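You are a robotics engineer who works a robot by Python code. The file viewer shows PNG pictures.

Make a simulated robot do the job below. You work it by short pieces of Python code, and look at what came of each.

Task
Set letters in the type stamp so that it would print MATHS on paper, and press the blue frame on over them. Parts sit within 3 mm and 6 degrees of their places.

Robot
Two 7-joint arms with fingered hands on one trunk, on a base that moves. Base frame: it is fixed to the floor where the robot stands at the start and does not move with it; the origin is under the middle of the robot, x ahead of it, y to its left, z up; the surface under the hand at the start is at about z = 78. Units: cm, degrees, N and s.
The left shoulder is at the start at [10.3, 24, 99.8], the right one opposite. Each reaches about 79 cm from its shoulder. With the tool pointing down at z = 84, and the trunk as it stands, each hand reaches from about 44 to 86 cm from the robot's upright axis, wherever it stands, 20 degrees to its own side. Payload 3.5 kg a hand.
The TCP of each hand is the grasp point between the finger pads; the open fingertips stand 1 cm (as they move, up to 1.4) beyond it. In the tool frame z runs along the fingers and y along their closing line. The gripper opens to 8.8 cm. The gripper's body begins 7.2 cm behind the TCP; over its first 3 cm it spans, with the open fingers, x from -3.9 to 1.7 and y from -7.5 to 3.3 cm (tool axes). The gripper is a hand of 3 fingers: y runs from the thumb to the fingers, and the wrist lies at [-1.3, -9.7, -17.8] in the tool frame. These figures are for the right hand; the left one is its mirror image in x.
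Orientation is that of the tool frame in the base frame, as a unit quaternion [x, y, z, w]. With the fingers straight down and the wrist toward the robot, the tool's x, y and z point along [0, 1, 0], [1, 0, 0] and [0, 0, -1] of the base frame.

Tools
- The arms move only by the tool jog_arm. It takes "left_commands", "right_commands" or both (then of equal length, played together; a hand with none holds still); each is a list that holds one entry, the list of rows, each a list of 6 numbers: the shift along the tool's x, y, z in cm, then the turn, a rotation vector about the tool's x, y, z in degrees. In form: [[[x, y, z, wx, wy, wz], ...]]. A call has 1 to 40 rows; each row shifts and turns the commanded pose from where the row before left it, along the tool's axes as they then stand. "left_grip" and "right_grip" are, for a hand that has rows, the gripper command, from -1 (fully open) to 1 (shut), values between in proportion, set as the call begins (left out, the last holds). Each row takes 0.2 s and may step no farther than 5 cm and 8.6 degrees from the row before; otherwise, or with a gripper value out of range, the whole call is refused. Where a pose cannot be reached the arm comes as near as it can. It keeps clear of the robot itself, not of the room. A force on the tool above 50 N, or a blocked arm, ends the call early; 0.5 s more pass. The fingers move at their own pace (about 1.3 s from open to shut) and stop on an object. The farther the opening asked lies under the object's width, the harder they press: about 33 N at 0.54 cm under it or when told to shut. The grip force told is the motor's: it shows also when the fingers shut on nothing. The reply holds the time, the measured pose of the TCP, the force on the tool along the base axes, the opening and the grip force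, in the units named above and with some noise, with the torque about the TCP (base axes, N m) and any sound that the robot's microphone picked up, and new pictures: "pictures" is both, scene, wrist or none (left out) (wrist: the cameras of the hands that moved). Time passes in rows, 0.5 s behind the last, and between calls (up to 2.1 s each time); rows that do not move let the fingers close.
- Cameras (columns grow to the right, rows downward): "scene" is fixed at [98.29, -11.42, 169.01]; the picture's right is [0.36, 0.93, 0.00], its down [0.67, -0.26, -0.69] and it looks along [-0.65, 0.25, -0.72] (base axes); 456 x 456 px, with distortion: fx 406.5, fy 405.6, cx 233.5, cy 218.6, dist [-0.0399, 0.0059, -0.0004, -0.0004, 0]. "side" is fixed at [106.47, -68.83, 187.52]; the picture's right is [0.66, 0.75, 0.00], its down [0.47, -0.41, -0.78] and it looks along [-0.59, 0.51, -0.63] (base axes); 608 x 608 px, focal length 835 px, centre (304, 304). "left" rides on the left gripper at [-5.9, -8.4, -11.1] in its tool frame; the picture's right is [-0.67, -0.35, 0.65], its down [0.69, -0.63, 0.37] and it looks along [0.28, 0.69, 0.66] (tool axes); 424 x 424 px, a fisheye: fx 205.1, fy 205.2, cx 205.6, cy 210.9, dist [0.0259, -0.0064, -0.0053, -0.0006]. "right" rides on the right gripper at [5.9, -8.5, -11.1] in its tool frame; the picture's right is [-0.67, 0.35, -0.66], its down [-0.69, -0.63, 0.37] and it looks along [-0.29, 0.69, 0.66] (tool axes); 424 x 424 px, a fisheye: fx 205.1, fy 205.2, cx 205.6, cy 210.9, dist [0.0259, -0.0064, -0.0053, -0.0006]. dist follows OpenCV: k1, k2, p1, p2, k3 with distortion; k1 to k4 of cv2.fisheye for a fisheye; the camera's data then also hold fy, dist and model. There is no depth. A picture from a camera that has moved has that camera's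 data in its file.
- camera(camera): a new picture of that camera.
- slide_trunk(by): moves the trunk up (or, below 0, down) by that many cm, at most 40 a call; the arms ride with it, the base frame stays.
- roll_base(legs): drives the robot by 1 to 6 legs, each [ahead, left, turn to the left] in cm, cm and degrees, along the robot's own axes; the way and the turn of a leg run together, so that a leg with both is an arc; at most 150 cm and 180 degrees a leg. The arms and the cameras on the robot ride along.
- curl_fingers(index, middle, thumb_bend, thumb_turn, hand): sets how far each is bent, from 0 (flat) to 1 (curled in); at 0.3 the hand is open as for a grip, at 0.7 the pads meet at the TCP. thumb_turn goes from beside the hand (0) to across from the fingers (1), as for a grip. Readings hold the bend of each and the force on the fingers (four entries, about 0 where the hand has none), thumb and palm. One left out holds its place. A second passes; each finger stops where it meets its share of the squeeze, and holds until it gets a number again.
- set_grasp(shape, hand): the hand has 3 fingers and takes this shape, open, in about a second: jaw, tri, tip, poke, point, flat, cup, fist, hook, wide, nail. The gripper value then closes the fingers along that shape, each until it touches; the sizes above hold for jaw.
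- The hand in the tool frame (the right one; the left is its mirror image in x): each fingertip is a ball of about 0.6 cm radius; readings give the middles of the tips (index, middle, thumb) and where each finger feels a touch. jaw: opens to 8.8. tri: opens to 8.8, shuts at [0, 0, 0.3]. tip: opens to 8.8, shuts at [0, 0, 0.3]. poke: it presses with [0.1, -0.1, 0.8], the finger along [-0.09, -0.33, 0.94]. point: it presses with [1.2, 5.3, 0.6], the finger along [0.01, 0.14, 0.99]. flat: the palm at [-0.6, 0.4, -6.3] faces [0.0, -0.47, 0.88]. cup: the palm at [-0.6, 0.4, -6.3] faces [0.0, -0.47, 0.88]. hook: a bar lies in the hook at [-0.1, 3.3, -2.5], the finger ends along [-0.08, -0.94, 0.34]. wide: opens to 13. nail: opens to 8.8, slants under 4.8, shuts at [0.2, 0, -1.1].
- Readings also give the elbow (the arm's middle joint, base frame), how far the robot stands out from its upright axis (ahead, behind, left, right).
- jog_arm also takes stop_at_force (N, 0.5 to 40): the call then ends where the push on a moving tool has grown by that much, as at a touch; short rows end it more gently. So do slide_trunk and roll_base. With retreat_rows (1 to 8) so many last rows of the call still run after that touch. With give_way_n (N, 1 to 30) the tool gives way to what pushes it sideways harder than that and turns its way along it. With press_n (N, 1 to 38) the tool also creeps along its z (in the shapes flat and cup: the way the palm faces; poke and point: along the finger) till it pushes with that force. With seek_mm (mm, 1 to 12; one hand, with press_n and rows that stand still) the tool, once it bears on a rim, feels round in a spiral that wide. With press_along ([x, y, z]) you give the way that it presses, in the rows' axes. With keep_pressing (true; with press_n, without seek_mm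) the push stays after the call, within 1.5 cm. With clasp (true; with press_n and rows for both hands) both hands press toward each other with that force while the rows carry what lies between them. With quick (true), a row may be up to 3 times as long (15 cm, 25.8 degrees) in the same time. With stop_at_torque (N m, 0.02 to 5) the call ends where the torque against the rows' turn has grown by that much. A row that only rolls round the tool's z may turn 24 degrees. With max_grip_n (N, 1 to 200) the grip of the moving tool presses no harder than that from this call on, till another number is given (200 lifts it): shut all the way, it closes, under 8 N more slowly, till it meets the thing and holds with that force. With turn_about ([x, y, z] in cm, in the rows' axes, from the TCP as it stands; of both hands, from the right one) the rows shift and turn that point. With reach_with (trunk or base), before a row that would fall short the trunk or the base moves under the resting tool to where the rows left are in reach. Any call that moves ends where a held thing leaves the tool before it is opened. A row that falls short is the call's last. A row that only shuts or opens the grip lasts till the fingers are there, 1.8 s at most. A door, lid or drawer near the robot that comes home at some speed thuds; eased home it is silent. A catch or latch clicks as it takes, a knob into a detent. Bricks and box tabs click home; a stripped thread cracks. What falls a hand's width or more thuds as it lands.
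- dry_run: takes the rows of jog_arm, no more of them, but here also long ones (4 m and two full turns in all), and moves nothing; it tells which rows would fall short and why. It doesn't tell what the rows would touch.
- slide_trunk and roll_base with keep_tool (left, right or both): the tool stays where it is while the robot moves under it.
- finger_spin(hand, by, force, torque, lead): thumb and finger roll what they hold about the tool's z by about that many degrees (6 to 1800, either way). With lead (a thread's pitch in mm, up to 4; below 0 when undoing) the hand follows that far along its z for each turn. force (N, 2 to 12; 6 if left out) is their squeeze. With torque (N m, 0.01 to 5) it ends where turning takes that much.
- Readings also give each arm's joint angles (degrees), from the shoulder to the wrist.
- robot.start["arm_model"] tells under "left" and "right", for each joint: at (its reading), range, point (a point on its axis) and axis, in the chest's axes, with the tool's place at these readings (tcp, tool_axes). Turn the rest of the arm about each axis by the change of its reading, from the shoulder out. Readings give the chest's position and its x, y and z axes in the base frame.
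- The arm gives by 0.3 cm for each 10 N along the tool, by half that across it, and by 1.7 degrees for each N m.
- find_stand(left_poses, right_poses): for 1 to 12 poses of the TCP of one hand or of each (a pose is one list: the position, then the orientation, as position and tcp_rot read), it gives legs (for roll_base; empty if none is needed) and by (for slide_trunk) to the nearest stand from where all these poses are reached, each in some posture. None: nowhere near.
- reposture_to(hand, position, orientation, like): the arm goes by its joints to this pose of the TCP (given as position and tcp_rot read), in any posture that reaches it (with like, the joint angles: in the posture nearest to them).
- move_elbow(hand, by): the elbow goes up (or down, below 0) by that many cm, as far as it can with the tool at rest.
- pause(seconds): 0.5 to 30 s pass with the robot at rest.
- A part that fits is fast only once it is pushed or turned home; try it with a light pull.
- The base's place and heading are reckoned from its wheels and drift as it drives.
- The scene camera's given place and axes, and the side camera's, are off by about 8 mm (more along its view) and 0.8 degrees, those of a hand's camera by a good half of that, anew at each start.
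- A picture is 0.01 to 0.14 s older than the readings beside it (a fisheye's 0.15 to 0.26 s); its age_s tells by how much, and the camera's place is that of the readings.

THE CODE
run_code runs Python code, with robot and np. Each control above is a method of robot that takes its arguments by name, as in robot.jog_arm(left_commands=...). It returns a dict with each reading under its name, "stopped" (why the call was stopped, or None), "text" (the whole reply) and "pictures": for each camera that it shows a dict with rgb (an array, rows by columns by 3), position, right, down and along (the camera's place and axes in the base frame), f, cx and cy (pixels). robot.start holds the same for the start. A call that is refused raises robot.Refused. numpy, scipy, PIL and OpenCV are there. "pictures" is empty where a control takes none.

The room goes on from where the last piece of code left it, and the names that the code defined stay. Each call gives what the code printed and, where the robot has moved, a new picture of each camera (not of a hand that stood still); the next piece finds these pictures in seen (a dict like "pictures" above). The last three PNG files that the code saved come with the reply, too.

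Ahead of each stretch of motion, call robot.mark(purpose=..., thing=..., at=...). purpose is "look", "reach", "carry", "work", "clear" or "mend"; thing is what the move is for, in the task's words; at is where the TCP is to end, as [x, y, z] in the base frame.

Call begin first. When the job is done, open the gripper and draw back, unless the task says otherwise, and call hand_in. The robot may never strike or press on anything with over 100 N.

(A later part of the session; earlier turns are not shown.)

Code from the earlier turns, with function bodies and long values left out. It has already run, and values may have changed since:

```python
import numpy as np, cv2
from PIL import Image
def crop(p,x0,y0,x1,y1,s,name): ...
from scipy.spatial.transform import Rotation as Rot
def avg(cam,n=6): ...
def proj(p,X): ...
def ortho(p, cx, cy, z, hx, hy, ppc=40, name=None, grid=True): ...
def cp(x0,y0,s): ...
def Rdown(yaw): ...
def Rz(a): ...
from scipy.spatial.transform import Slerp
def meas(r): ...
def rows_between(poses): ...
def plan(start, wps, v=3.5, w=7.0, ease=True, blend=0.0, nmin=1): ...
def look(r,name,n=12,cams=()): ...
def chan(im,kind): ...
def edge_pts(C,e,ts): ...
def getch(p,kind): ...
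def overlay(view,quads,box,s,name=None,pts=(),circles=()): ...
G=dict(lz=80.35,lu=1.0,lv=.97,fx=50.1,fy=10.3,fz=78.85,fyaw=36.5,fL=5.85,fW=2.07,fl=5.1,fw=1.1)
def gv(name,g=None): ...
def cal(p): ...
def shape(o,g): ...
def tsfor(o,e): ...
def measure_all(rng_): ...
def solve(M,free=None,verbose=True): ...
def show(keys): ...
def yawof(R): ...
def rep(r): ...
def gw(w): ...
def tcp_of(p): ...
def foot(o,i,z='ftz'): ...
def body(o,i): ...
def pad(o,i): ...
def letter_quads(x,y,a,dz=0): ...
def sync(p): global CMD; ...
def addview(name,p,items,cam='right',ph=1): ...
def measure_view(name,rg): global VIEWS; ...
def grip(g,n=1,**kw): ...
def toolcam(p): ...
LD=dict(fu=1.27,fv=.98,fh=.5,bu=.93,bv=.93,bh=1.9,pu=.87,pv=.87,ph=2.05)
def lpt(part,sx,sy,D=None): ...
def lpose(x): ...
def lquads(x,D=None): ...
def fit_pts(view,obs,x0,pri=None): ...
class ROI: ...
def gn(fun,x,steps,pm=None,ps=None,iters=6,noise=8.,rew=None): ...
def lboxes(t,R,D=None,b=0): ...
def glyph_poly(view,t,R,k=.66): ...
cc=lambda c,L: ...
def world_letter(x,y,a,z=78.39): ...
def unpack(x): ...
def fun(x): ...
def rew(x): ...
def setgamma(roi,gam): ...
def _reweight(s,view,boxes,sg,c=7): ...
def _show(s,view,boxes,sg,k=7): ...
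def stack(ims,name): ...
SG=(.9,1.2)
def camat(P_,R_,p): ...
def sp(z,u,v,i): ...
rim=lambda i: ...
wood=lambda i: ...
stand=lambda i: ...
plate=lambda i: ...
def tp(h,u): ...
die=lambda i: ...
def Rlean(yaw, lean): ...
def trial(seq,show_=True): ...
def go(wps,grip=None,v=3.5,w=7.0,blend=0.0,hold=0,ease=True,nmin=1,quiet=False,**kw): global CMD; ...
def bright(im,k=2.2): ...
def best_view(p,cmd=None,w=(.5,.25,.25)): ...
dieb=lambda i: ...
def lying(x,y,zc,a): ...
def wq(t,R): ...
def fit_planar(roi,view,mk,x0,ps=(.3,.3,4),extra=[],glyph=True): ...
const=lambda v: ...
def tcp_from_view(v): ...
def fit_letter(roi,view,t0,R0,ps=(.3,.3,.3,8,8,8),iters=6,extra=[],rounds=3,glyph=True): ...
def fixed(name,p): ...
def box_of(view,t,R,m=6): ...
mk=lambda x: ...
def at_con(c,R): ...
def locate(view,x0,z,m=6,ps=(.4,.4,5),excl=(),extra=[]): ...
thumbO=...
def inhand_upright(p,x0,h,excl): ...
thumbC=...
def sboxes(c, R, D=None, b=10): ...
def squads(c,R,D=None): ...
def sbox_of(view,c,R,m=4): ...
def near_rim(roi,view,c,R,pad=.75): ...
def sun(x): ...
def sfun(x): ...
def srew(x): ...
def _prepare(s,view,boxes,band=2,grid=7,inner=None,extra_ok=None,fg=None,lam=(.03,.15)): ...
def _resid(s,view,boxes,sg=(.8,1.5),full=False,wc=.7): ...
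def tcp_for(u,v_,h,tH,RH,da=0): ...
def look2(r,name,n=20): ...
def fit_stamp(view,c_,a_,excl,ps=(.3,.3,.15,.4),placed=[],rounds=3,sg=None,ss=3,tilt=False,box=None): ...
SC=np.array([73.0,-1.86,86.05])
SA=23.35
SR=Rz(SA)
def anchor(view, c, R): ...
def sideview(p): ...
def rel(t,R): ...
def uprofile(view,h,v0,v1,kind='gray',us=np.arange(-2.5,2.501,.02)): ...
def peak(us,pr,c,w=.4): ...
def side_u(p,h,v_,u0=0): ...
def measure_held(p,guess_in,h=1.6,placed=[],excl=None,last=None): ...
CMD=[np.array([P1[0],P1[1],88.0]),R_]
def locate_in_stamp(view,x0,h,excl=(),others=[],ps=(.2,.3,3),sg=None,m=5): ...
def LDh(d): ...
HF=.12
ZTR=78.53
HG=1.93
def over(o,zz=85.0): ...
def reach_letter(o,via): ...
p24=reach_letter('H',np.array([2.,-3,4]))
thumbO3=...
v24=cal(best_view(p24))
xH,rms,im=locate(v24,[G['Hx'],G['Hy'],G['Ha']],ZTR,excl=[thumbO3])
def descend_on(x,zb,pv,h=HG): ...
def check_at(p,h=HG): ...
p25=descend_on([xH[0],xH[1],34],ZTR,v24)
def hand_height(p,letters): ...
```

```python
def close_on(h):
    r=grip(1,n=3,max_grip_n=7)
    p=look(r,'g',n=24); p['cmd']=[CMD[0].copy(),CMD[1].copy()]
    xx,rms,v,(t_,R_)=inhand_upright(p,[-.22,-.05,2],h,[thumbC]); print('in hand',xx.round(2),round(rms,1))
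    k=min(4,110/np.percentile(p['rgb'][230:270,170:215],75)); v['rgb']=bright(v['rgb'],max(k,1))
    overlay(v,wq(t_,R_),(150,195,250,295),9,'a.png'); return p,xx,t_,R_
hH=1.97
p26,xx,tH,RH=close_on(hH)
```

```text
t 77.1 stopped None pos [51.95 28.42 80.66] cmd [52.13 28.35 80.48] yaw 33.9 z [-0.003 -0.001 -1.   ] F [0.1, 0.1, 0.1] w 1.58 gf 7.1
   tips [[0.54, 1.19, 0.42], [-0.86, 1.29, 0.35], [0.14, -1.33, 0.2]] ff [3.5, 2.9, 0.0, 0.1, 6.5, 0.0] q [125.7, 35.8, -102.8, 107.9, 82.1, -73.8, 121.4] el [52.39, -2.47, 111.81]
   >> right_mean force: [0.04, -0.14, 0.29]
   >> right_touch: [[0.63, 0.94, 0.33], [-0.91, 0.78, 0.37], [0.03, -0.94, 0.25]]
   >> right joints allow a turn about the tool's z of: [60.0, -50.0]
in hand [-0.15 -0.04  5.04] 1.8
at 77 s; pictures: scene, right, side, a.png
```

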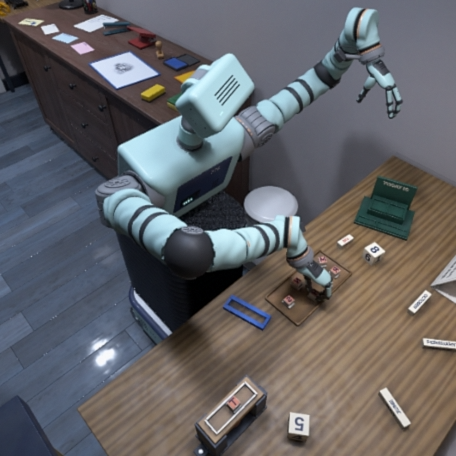

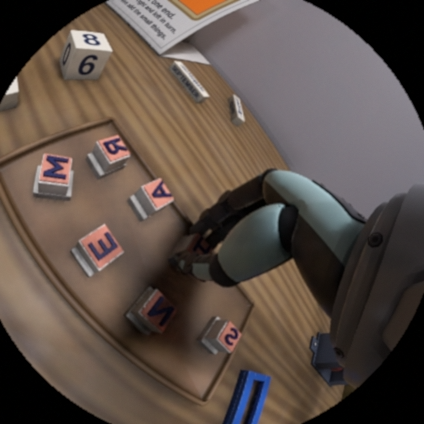

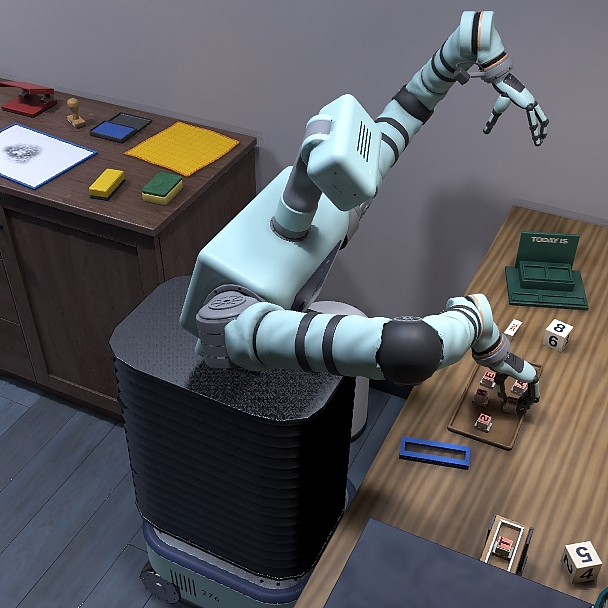

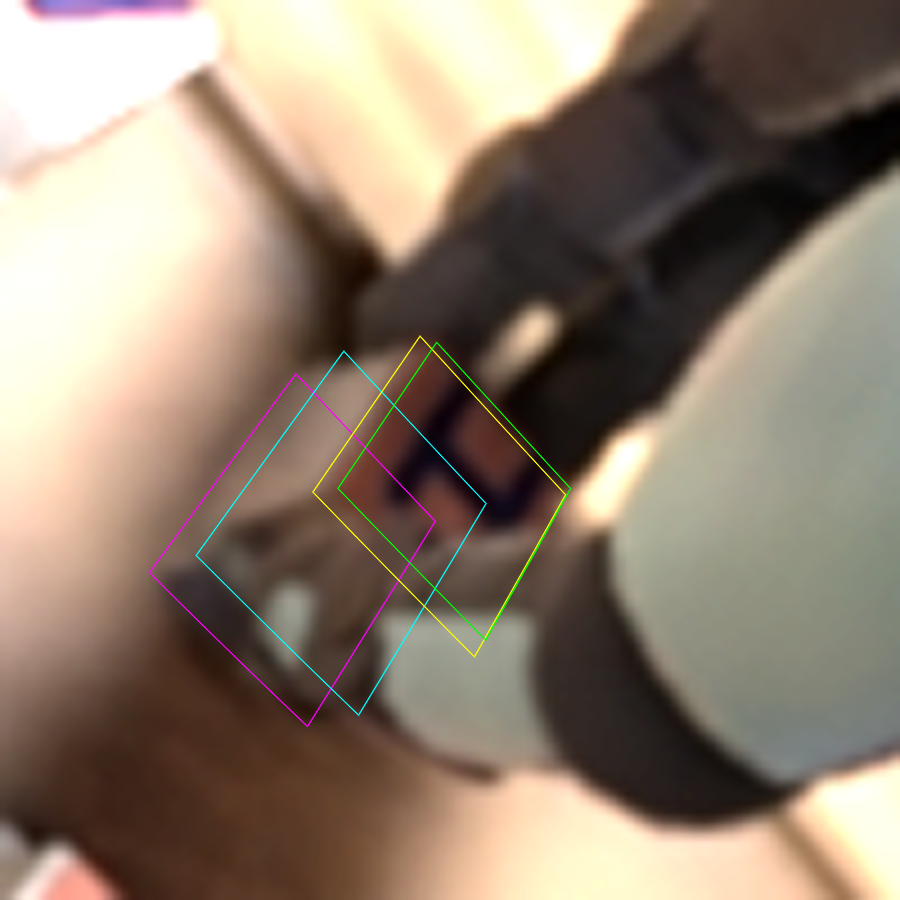

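```python
OFF=np.array([.18,.12,-.07])
def carry(o,v_,h=2.7):
    P_,R_=tcp_for(0,v_,h,tH,RH); P_=P_+OFF
    robot.mark(purpose="carry",thing="letter "+o,at=(P_-[0,0,h-HF]).round(1).tolist())
    sl=Slerp([0,1],Rot.from_matrix([CMD[1],R_])); a=CMD[0]; d=P_-a
    mid=a+.55*d; mid[2]=P_[2]+1.5; end=a+.95*d; end[2]=P_[2]+2
    wps=[(a+[0,0,3.5],CMD[1]),(mid,sl(.6).as_matrix()),(end,R_),(P_,R_)]
    r=go(wps,v=3.2,blend=.9,hold=2)
    return look2(r,o+'hover',24)
p27=carry('H',-1.73)
b=best_view(p27); v=cal(b)
overlay(v,squads(SC,SR)+wq(b['tcp'][0]+b['tcp'][1]@tH,b['tcp'][1]@RH),(90,160,240,310),7,'a.png')
crop(p27['others']['side'],480,520,535,585,16,'b.png');
```

```text
t 80.8 stopped None pos [73.7  -3.49 90.79] cmd [73.83 -3.17 90.65] yaw 28.1 z [ 0.001  0.006 -1.   ] F [0.6, 0.0, -0.2] w 1.47 gf 7.2
   tips [[0.54, 1.19, 0.42], [-0.86, 1.29, 0.35], [0.14, -1.33, 0.2]] ff [3.8, 3.0, 0.0, 0.0, 6.8, 0.0] q [118.8, 93.3, -97.8, 104.1, 101.8, -59.5, 52.2] el [46.68, -31.19, 111.44]
   >> right_mean force: [0.0, -0.49, 0.19]
   >> right_touch: [[0.48, 1.0, 0.32], [-0.86, 0.87, 0.27], [-0.07, -1.05, 0.16]]
   >> right joints allow a turn about the tool's z of: [120.0, -90.0]
at 81 s; pictures: scene, right, side, a.png, b.png
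```

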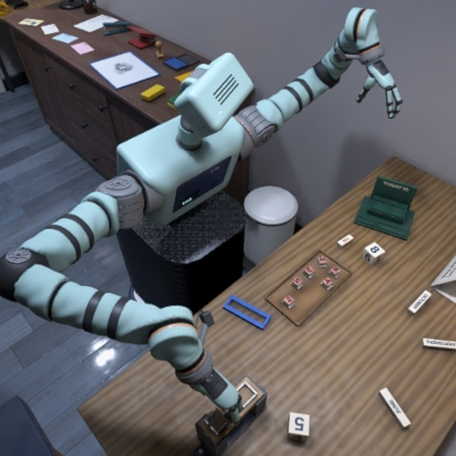

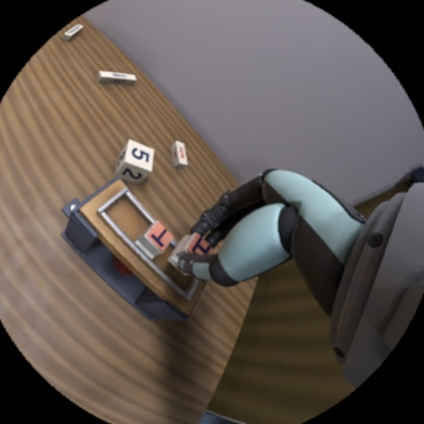

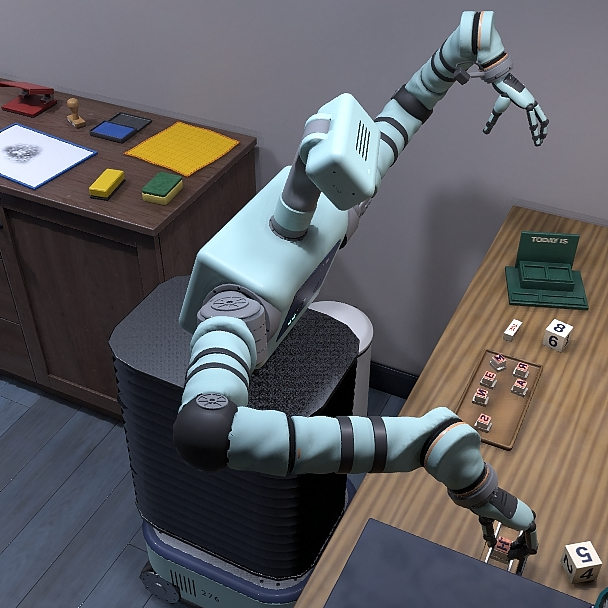

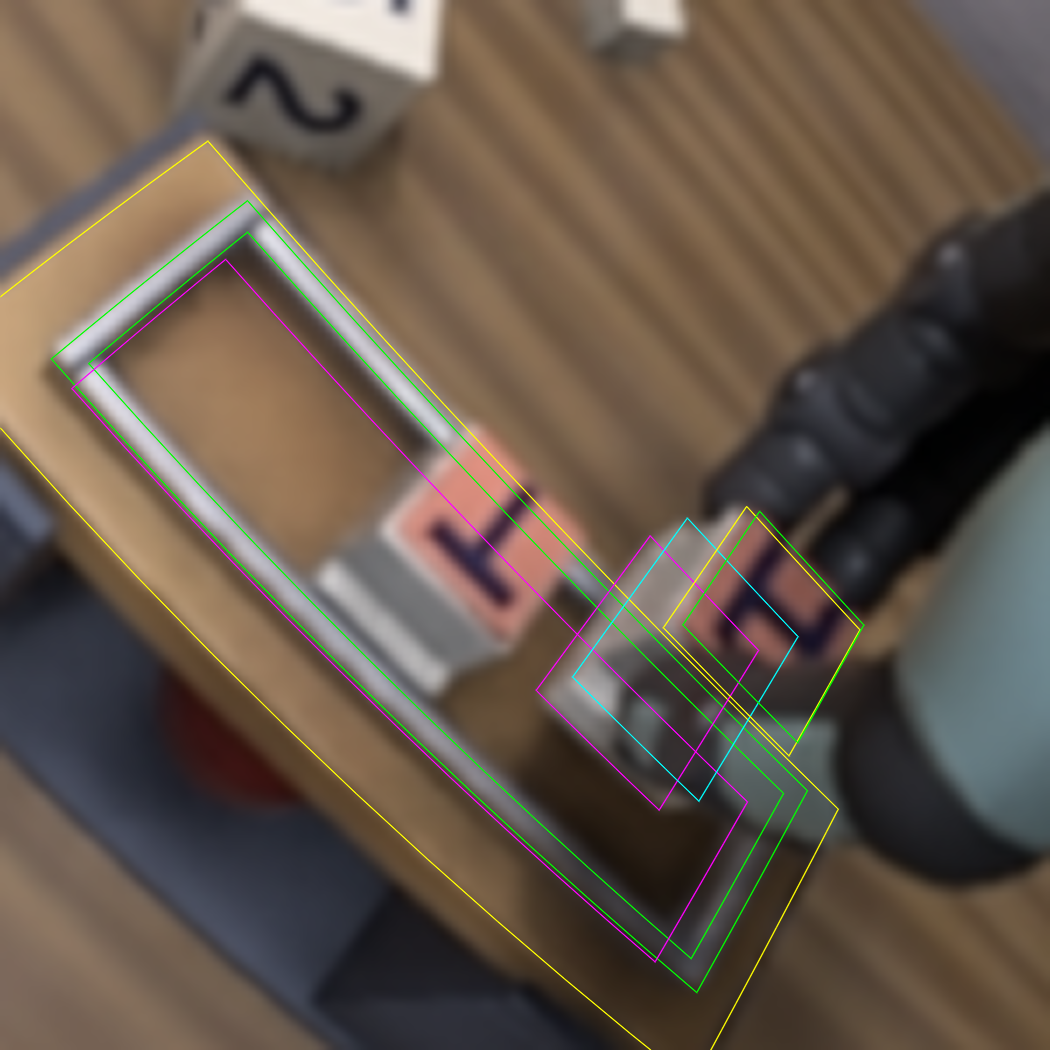

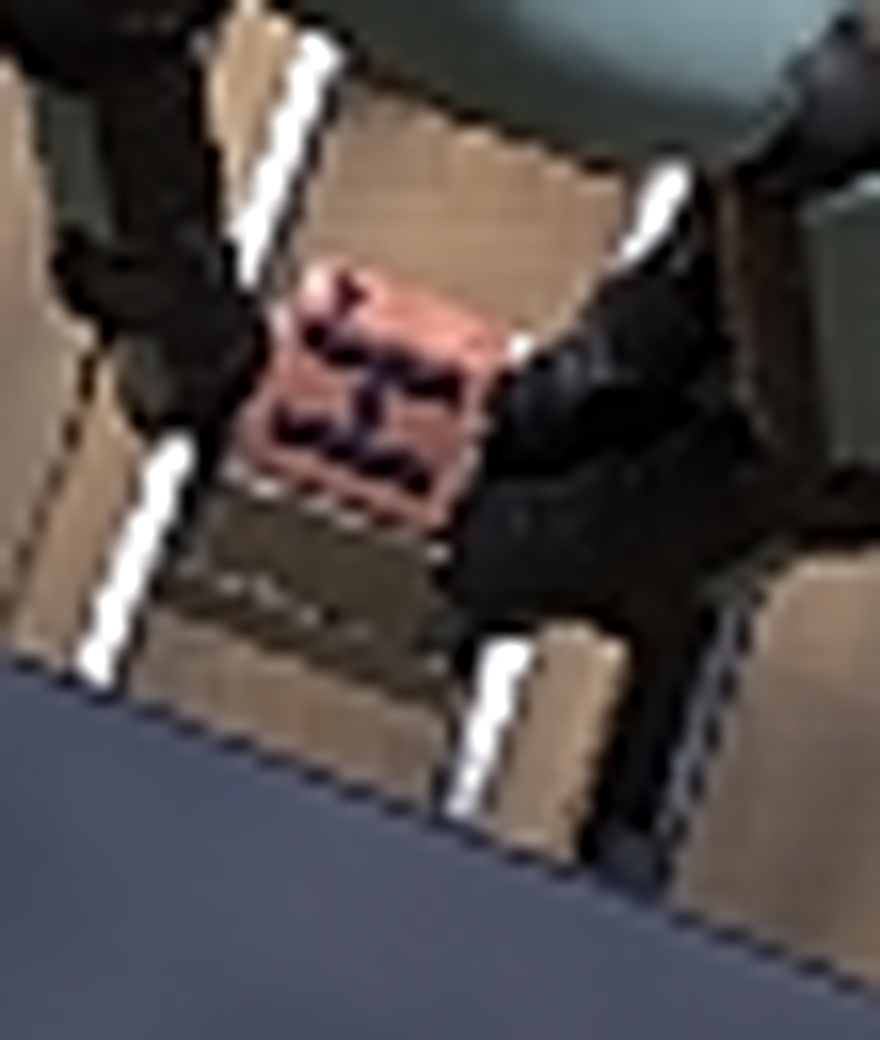

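```python
def fit_stamp(view,c_,a_,excl,ps=(.3,.3,.15,.4),placed=[],rounds=3,sg=None,ss=3,tilt=False,box=None):
    sg=sg or SG
    def tr(x):
        R=Rz(a_+x[3])
        if tilt: R=R@Rot.from_rotvec(np.radians([x[4],x[5],0])).as_matrix()
        return c_+Rz(a_)@x[:3],R
    def bx(x):
        c,R=tr(x); out=sboxes(c,R)
        for i,(u,v_,da) in enumerate(placed): out+=lboxes(c+R@[u,v_,HF],R@Rdown(da),b=20+3*i)
        return out
    def gl(x):
        c,R=tr(x); return [glyph_poly(view,c+R@[u,v_,HF],R@Rdown(da),.72) for u,v_,da in placed]
    n=6 if tilt else 4; x=np.zeros(n)
    roi=ROI(view,box if box is not None else sbox_of(view,c_,Rz(a_),8),excl=excl,ss=ss); setgamma(roi,2.2)
    for k in range(rounds):
        roi.prepare(view,bx(x),extra_ok=near_rim(roi,view,*tr(x)) if k else None,inner=gl(x),grid=9,fg=14,lam=(.01,.01 if k else .1),band=2 if k else 3)
        s_=sg if k else (1.3,1.6)
        x,sd=gn(lambda x:roi.resid(view,bx(x),s_),x,[.03,.03,.05,.3,.3,.3][:n],np.zeros(n),np.array((list(ps)+[.15,.15])[:n])*(.3 if k==0 else 1),5,rew=(lambda x:roi.reweight(view,bx(x),s_)) if k else None)
    return tr(x),x,sd,roi.reweight(view,bx(x),sg),roi.show(view,bx(x),sg,3)
handC3=cc(cp(90,160,7),[(520,690),(640,520),(690,480),(1100,100),(1300,950),(900,910),(780,850),(650,830)])
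def fit_held(p,tH,RH,excl=None):
    v=toolcam(p); roi=ROI(p,box_of(v,tH,RH,5),excl=excl or [thumbC]); setgamma(roi,2.2)
    piv=np.array([tH[0],tH[1],.3]); x=np.zeros(6)
    def tr(x):
        Z=Rot.from_rotvec(np.radians(x[3:])).as_matrix(); return piv+Z@(tH-piv)+x[:3],Z@RH
    for k in range(3):
        roi.prepare(v,lboxes(*tr(x)),inner=[glyph_poly(v,*tr(x),.72)],grid=5)
        x,sd=gn(lambda x:roi.resid(v,lboxes(*tr(x)),SG),x,[.025]*3+[1.]*3,np.zeros(6),[.05,.03,.012,1,1,1.5],6,rew=lambda x:roi.reweight(v,lboxes(*tr(x)),SG))
    return tr(x),x,roi.reweight(v,lboxes(*tr(x)),SG)
def measure_held(p,tH,RH,placed,refit=True,hold_excl=None):
    b=best_view(p); v=cal(b)
    (c,R),x_,sd,rms,im=fit_stamp(v,SC,SA,[handC3],ps=(.25,.25,.2,.4),tilt=True,placed=placed)
    va=anchor(v,c,R); P_,RT=tcp_from_view(va)
    print('stamp',c.round(2),x_.round(2),round(rms,1),'| letter by pick pose',rel(P_+RT@tH,RT@RH))
    if refit:
        (tH,RH),x,rms2=fit_held(p,tH,RH,hold_excl); print('  refit',x.round(2),round(rms2,1),rel(P_+RT@tH,RT@RH))
    tw,Rw=P_+RT@tH,RT@RH; uvh=SR.T@(tw-SC)
    s=sideview(avg('side',12)); print('  side u',side_u(s,uvh[2],uvh[1],uvh[0]))
    pq=sum([wq(SC+SR@[u,v_,HF],Rdown(SA+da))[2:] for u,v_,da in placed],[])
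    uv=proj(va,[SC])[0]
    overlay(va,squads(SC,SR)+wq(tw,Rw)+pq,(min(uv[0]-70,150),min(uv[1]-75,200),max(uv[0]+70,235),max(uv[1]+70,300)),7,'a.png')
    overlay(s,squads(SC,SR)[:2]+wq(tw,Rw)+pq,(480,515,535,585),14,'b.png')
    return dict(va=va,P=P_,R=RT,tH=tH,RH=RH,tw=tw,Rw=Rw,im=im,uvh=uvh,yaw=yawof(SR.T@Rw))
PL={'T':(0.,.49,.8)}
m=measure_held(p27,tH,RH,list(PL.values()))
print('T now',locate_in_stamp(m['va'],PL['T'],HF,[handC3])[:2])
```

```text
stamp [73.09 -1.73 85.89] [ 0.13  0.09 -0.16  0.02  0.13  0.08] 4.9 | letter by pick pose (array([-0.026, -1.894,  2.851]), np.float64(-0.25), array([0.35, 0.12]))
  refit [ 0.   -0.02 -0.    0.41 -2.74 -1.08] 6.4 (array([-0.047, -1.974,  2.857]), np.float64(0.82), array([ 0.2 , -2.65]))
  side u (np.float64(0.034), np.float64(1.86))
T now (array([0.02577697, 0.49280032, 0.54272103]), 4.086254841325101)
at 81 s; pictures: a.png, b.png
```

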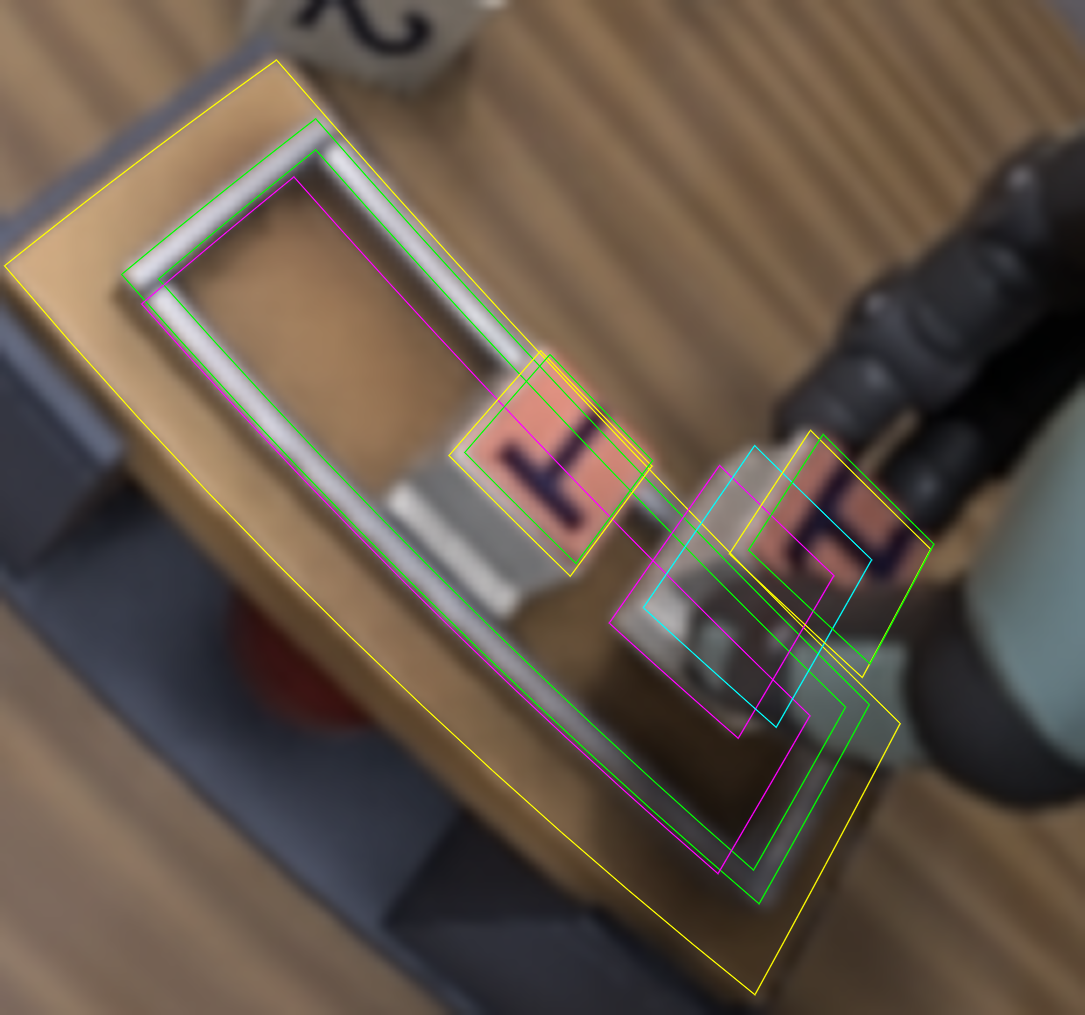

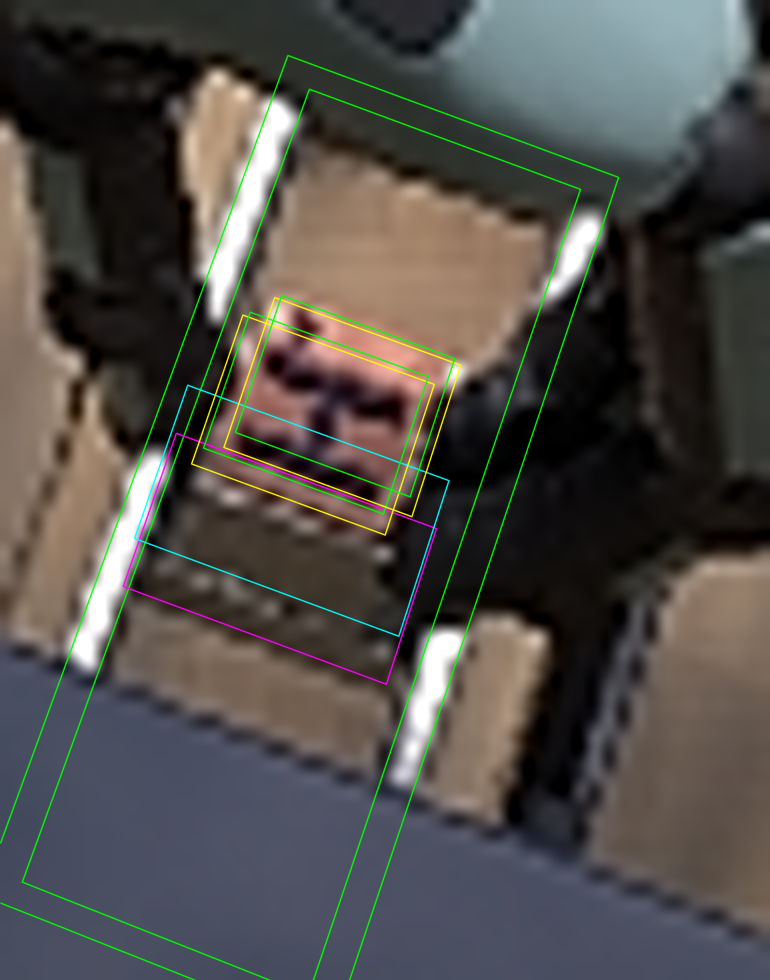

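```python
def insert(du,dv,h_now,dyaw=0,slow_from=1.15,fast=.7):
    global CMD
    R_=Rz(dyaw)@CMD[1]; P0=CMD[0]+SR@[du,dv,0]; zf=CMD[0][2]-(h_now-HF)
    d=h_now-slow_from
    if d>.15:
        r=go([(P0-[0,0,min(.25,d/2)],R_),(P0-[0,0,d],R_)],v=fast*.6,ease=False,stop_at_force=2.5,quiet=True)
    else: r=go([(P0,R_)],v=.3,ease=False,stop_at_force=2.5,quiet=True)
    if not r['stopped']:
        r=go([([P0[0],P0[1],zf-.3],R_)],v=.15,ease=False,stop_at_force=2.0,hold=2,quiet=True)
    z=(meas(r)[0][2])
    CMD=[np.array([P0[0],P0[1],z if r['stopped'] else zf-.3]),R_]; rep(r); print('expected floor at TCP z',round(zf,2),'stopped at',z)
    return look2(r,'in',20)
p28=insert(-.03,.25,2.75,dyaw=-.3)
m=measure_held(p28,m['tH'],m['RH'],list(PL.values()),refit=False)
```

```text
t 84.3 stopped stopped in row 8 (right hand): the force on the tool changed by as much as was asked; the commanded pose now lies on the row's line, as far along as the tool got pos [73.51 -3.16 88.26] cmd [73.7  -2.96 88.26] yaw 28.1 z [ 0.003  0.005 -1.   ] F [-0.2, 0.8, 1.1] w 1.59 gf 7.2
   tips [[0.54, 1.19, 0.42], [-1.03, 1.32, 0.32], [-0.02, -1.44, 0.14]] ff [4.2, 2.3, 0.0, 0.0, 6.6, 0.1] q [121.5, 92.5, -104.5, 105.5, 97.7, -54.6, 54.0] el [47.32, -30.79, 111.03]
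   >> right_touch: [[0.45, 0.87, 0.3], [-0.98, 0.79, 0.37], [-0.06, -0.99, 0.17]]
   >> right joints allow a turn about the tool's z of: [120.0, -100.0]
   >> stopped in row 8 (right hand): the force on the tool changed by as much as was asked; the commanded pose now lies on the row's line, as far along as the tool got
expected floor at TCP z 88.02 stopped at 88.26
stamp [73.07 -1.75 86.08] [ 0.11  0.08  0.03 -0.19 -0.11  0.06] 4.5 | letter by pick pose (array([-0.007, -1.629,  0.207]), np.float64(0.97), array([ 0.19, -2.44]))
  side u (np.float64(0.026), np.float64(1.83))
at 84 s; pictures: scene, right, side, a.png, b.png
```

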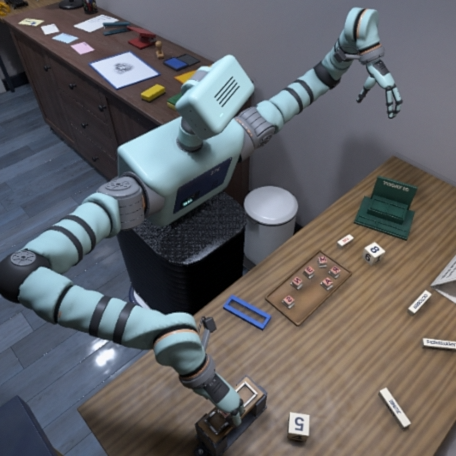

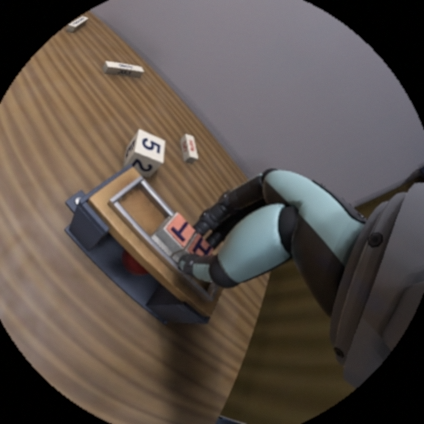

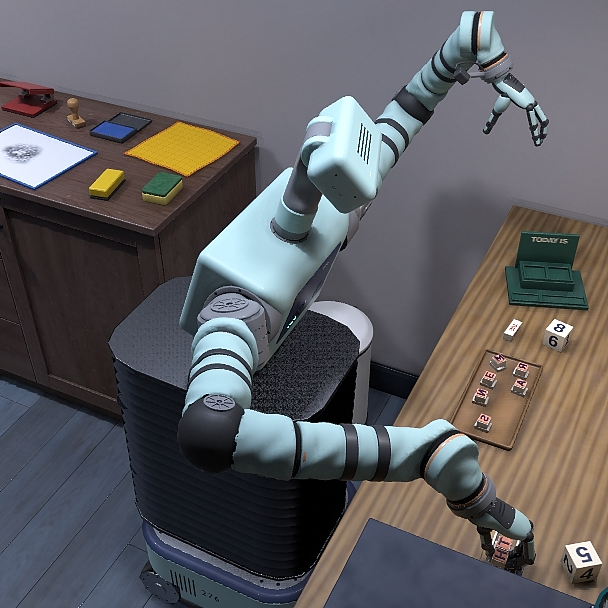

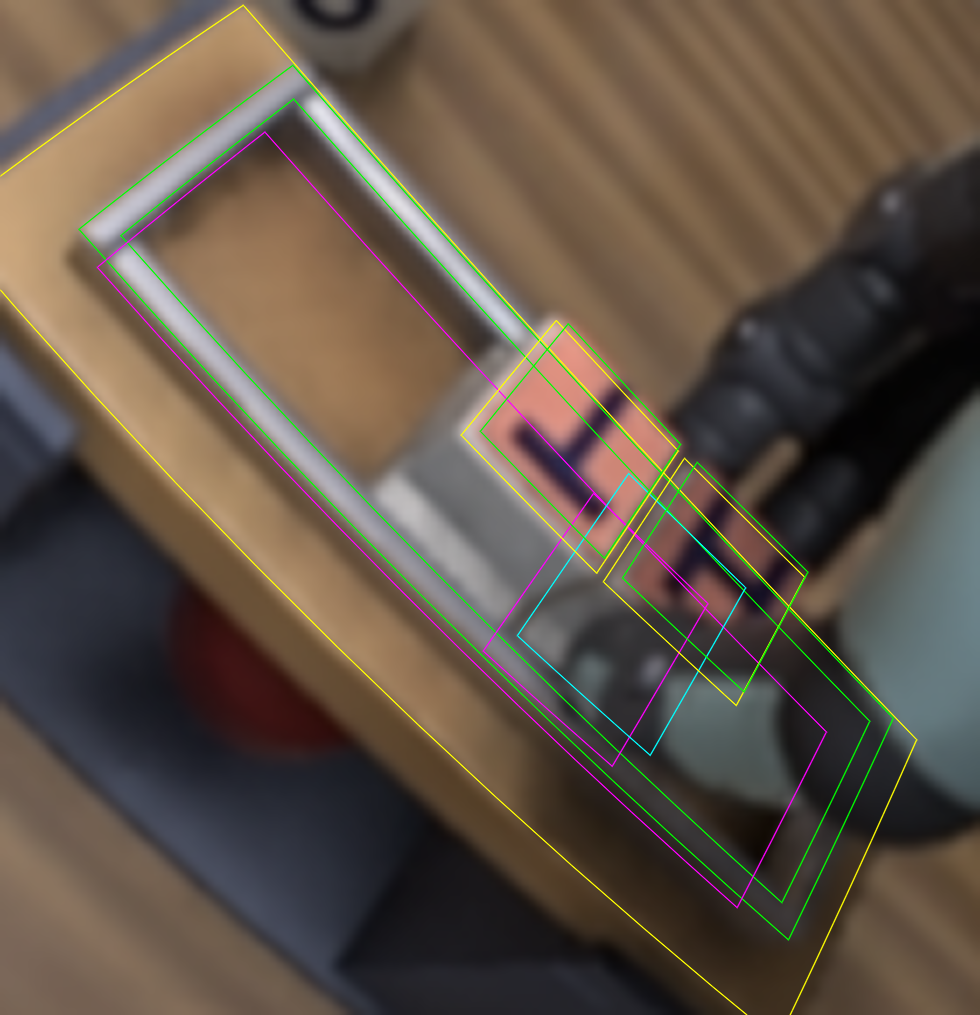

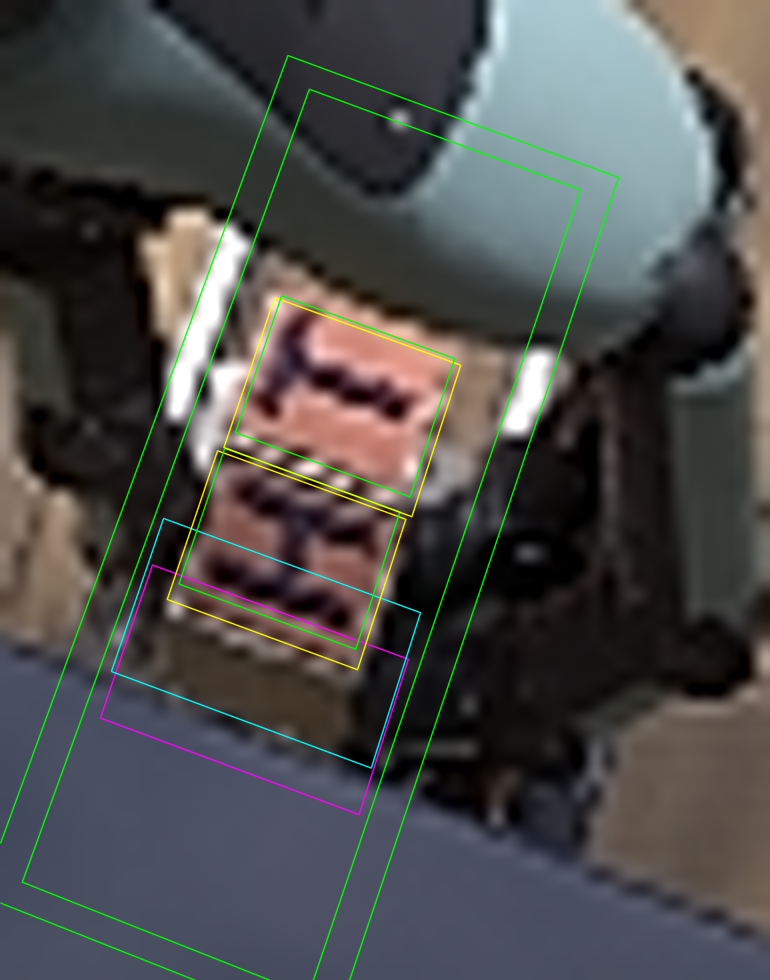

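```python
def release(o):
    robot.mark(purpose="clear",thing="letter "+o,at=(CMD[0]+[0,0,3.5]).round(1).tolist())
    r=robot.jog_arm(right_commands=[[[0.]*6]],right_grip=gw(3.0))
    r=go([(CMD[0]+[0,0,3.5],CMD[1])],v=1.6,quiet=True)
    return r
CMD[0][2]=88.18
PL['H']=(0.01,-1.64,.5)
r=release('H'); p29=look2(r,'leftH',10)
p30=reach_letter('S',np.array([2.,-2.5,4]))
v30=cal(best_view(p30))
xS,rms,im=locate(v30,[51.65,21.15,20],ZTR,excl=[thumbO3]); print(xS,rms)
s30=sideview(avg('side',12))
overlay(s30,squads(SC,SR)[:2]+sum([wq(SC+SR@[u,v_,HF],Rdown(SA+da))[2:] for u,v_,da in PL.values()],[]),(480,515,535,585),14,'a.png')
def glyph_view(view,x,zb,ppc=220):
    R_=Rdown(x[2]); g=np.arange(-1.3,1.3,1/ppc); A_,B_=np.meshgrid(g,g)
    X=np.array([x[0],x[1],zb+LD['ph']+.02])+A_.ravel()[:,None]*R_[:,0]+B_.ravel()[:,None]*R_[:,1]   # up in the picture = toward the thumb
    uv=proj(view,X).reshape(len(g),len(g),2).astype(np.float32); return cv2.remap(view['rgb'],uv[...,0],uv[...,1],cv2.INTER_CUBIC)
gs=[glyph_view(v30,xS,ZTR),glyph_view(gv('r2'),[G['Sx'],G['Sy'],20.3],ZTR),glyph_view(cal(best_view(p25)),[51.65,21.17,20],ZTR)]
Image.fromarray(np.concatenate(gs,1)).save('b.png'); Image.fromarray(im).save('c.png')
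```

```text
every row is in reach
right fingertips at the last pose, as now bent (base frame): [[53.2, 22.5, 84.7], [53.7, 21.2, 84.7], [49.4, 20.6, 84.7]]
t 89.9 stopped None pos [51.17 21.35 85.26] cmd [51.57 21.35 85.  ] yaw 20.0 z [ 0.  0. -1.] F [0.2, 0.6, 0.7] w 3.2 gf 0.0
   tips [[0.55, 2.23, 0.29], [-0.88, 2.19, 0.29], [0.06, -2.32, 0.2]] ff [0.0, 0.0, 0.0, 0.0, 0.0, 0.1] q [134.9, 45.2, -104.9, 121.9, 93.1, -84.0, 138.6] el [51.42, -7.19, 116.78]
   >> right_mean force: [0.37, 0.15, -0.07]
   >> right joints allow a turn about the tool's z of: [70.0, -150.0]
[51.68718046 21.2234636  19.18069662] 1.8881943275531332
at 90 s; pictures: scene, right, side, a.png, b.png, c.png
```

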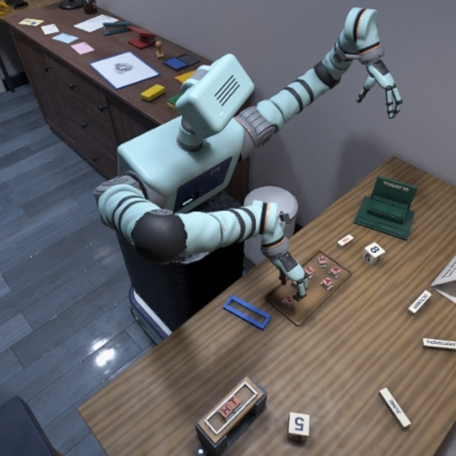

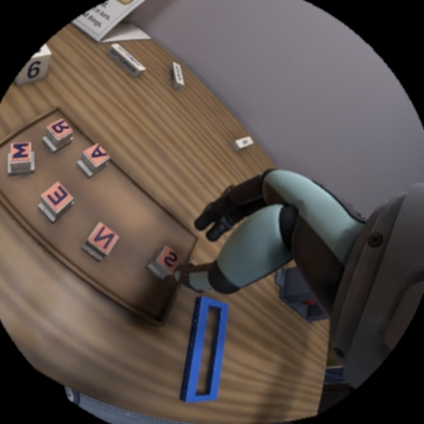

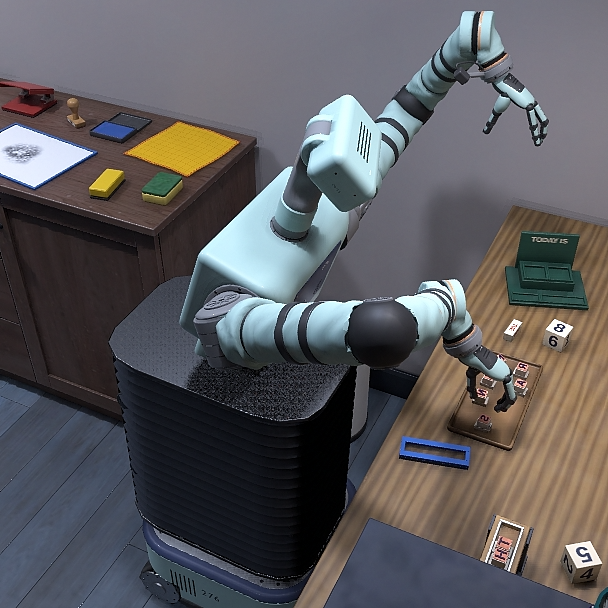

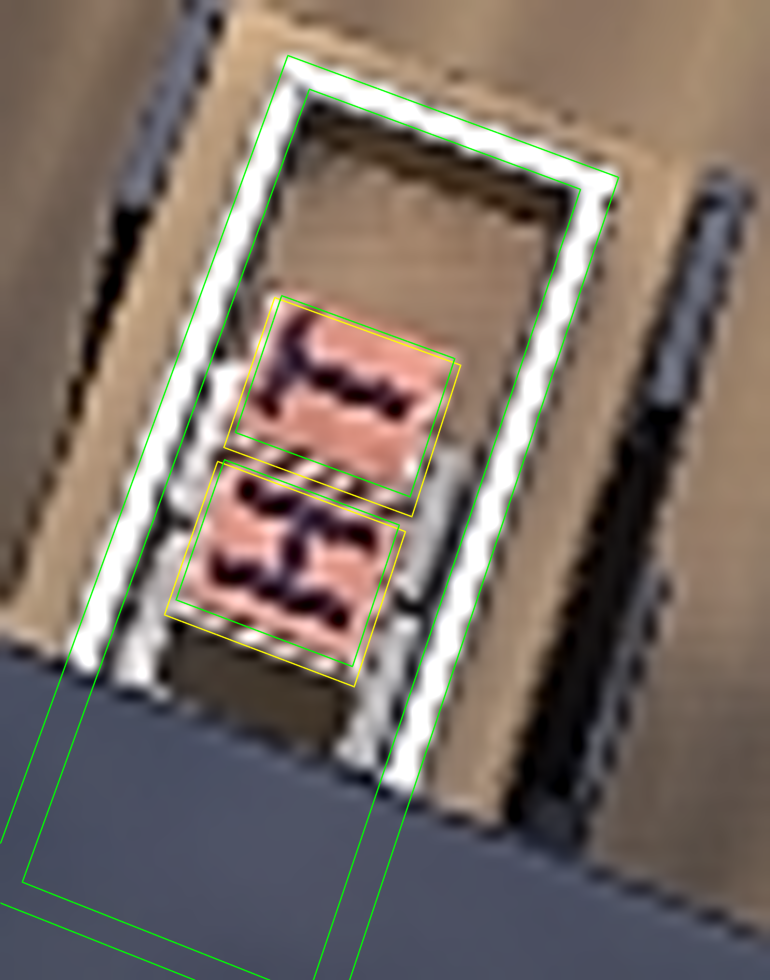

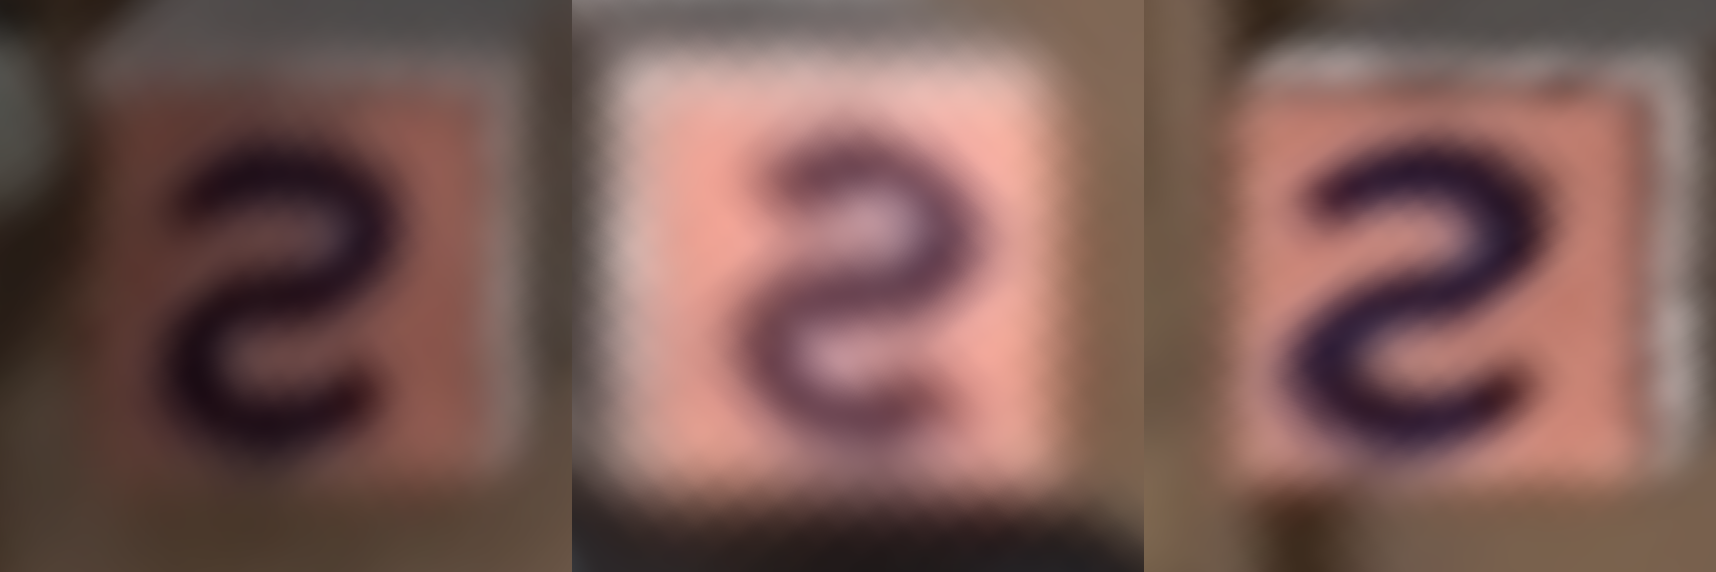

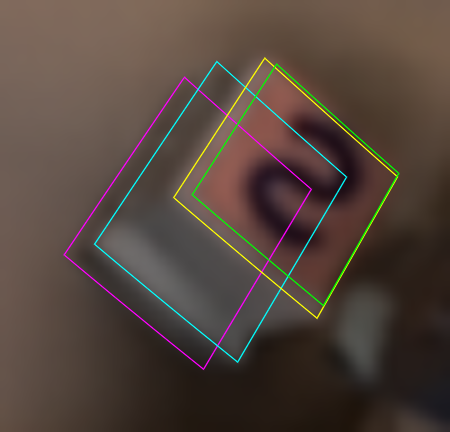

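```python
print(hand_height(p30,'EMRA'))
p31=descend_on([xS[0],xS[1],19.8],ZTR,v30,h=1.9); 
hh=hand_height(p31,'EMRA'); print(hh); xx=check_at(p31,hh[0])
```

```text
{'E': [45.39, 30.29, 19.78], 'M': [43.59, 35.3, -13.74], 'R': [47.83, 36.76, 20.46], 'A': [50.36, 32.99, 17.97]} scale 1.0075 resid [0.02 0.03 0.02 0.01]
(np.float64(6.683027114171447), np.float64(6.560523553423735))
t 92.4 stopped None pos [51.69 21.38 80.33] cmd [51.81 21.41 80.34] yaw 19.5 z [ 0.  0. -1.] F [0.5, 0.4, 0.2] w 3.2 gf 0.2
   tips [[0.55, 2.23, 0.29], [-0.88, 2.19, 0.29], [0.06, -2.32, 0.2]] ff [0.0, 0.1, 0.1, 0.0, 0.0, 0.0] q [129.0, 42.0, -107.6, 120.7, 85.4, -83.5, 142.9] el [52.38, -5.61, 113.04]
   >> right_mean force: [-0.21, 0.05, -0.18]
   >> right joints allow a turn about the tool's z of: [60.0, -60.0]
Traceback (most recent call last):
  File "code38", line 7, in fit_planar
    x,sd=gn(lambda x:roi.resid(view,bx(x),SG),x,[.025,.025,1.],x0,ps,6,rew=lambda x:roi.reweight(view,bx(x),SG))
         ~~^^^^^^^^^^^^^^^^^^^^^^^^^^^^^^^^^^^^^^^^^^^^^^^^^^^^^^^^^^^^^^^^^^^^^^^^^^^^^^^^^^^^^^^^^^^^^^^^^^^^^
  File "code27", line 72, in gn
    if rew: rew(x)
            ~~~^^^
  File "code38", line 7, in <lambda>
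    x,sd=gn(lambda x:roi.resid(view,bx(x),SG),x,[.025,.025,1.],x0,ps,6,rew=lambda x:roi.reweight(view,bx(x),SG))
                                                                                    ~~~~~~~~~~~~^^^^^^^^^^^^^^^
  File "code29", line 6, in _reweight
    g=s.gw[s.m] if hasattr(s,'gw') else 1
      ~~~~^^^^^
IndexError: boolean index did not match indexed array along axis 1; size of axis is 0 but size of corresponding boolean axis is 48
at 92 s; pictures: scene, right, side
```

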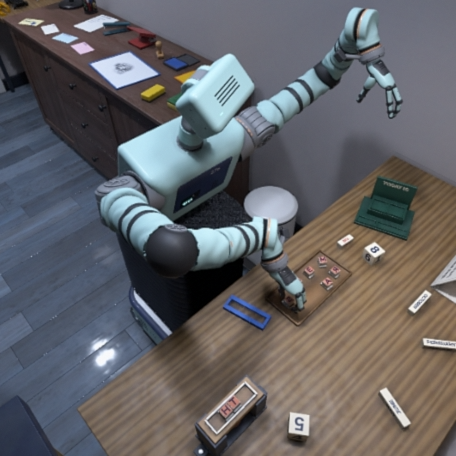

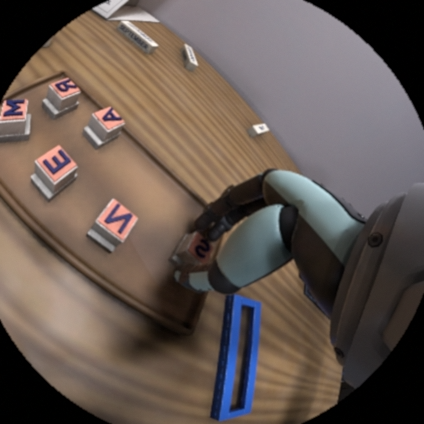

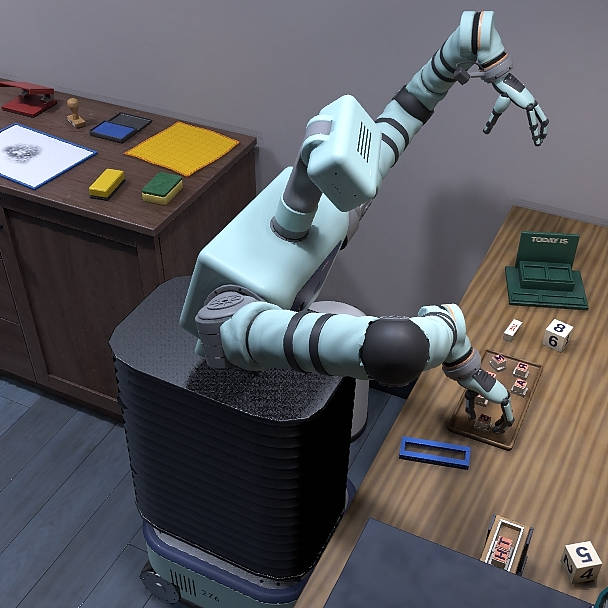

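```python
hh=hand_height(p31,'ENRA'); print(hh); xx=check_at(p31,hh[0])
```

```text
{'E': [45.37, 30.2, 18.9], 'N': [47.32, 25.77, 25.77], 'R': [47.8, 36.96, 20.54], 'A': [50.37, 33.15, 17.12]} scale 0.9924 resid [0.11 0.06 0.04 0.03]
(np.float64(1.7327756717752223), np.float64(1.8203657622887874))
in hand [-0.06 -0.17  0.93] 2.5 z read/cam 80.33 80.39
at 92 s; pictures: a.png
```

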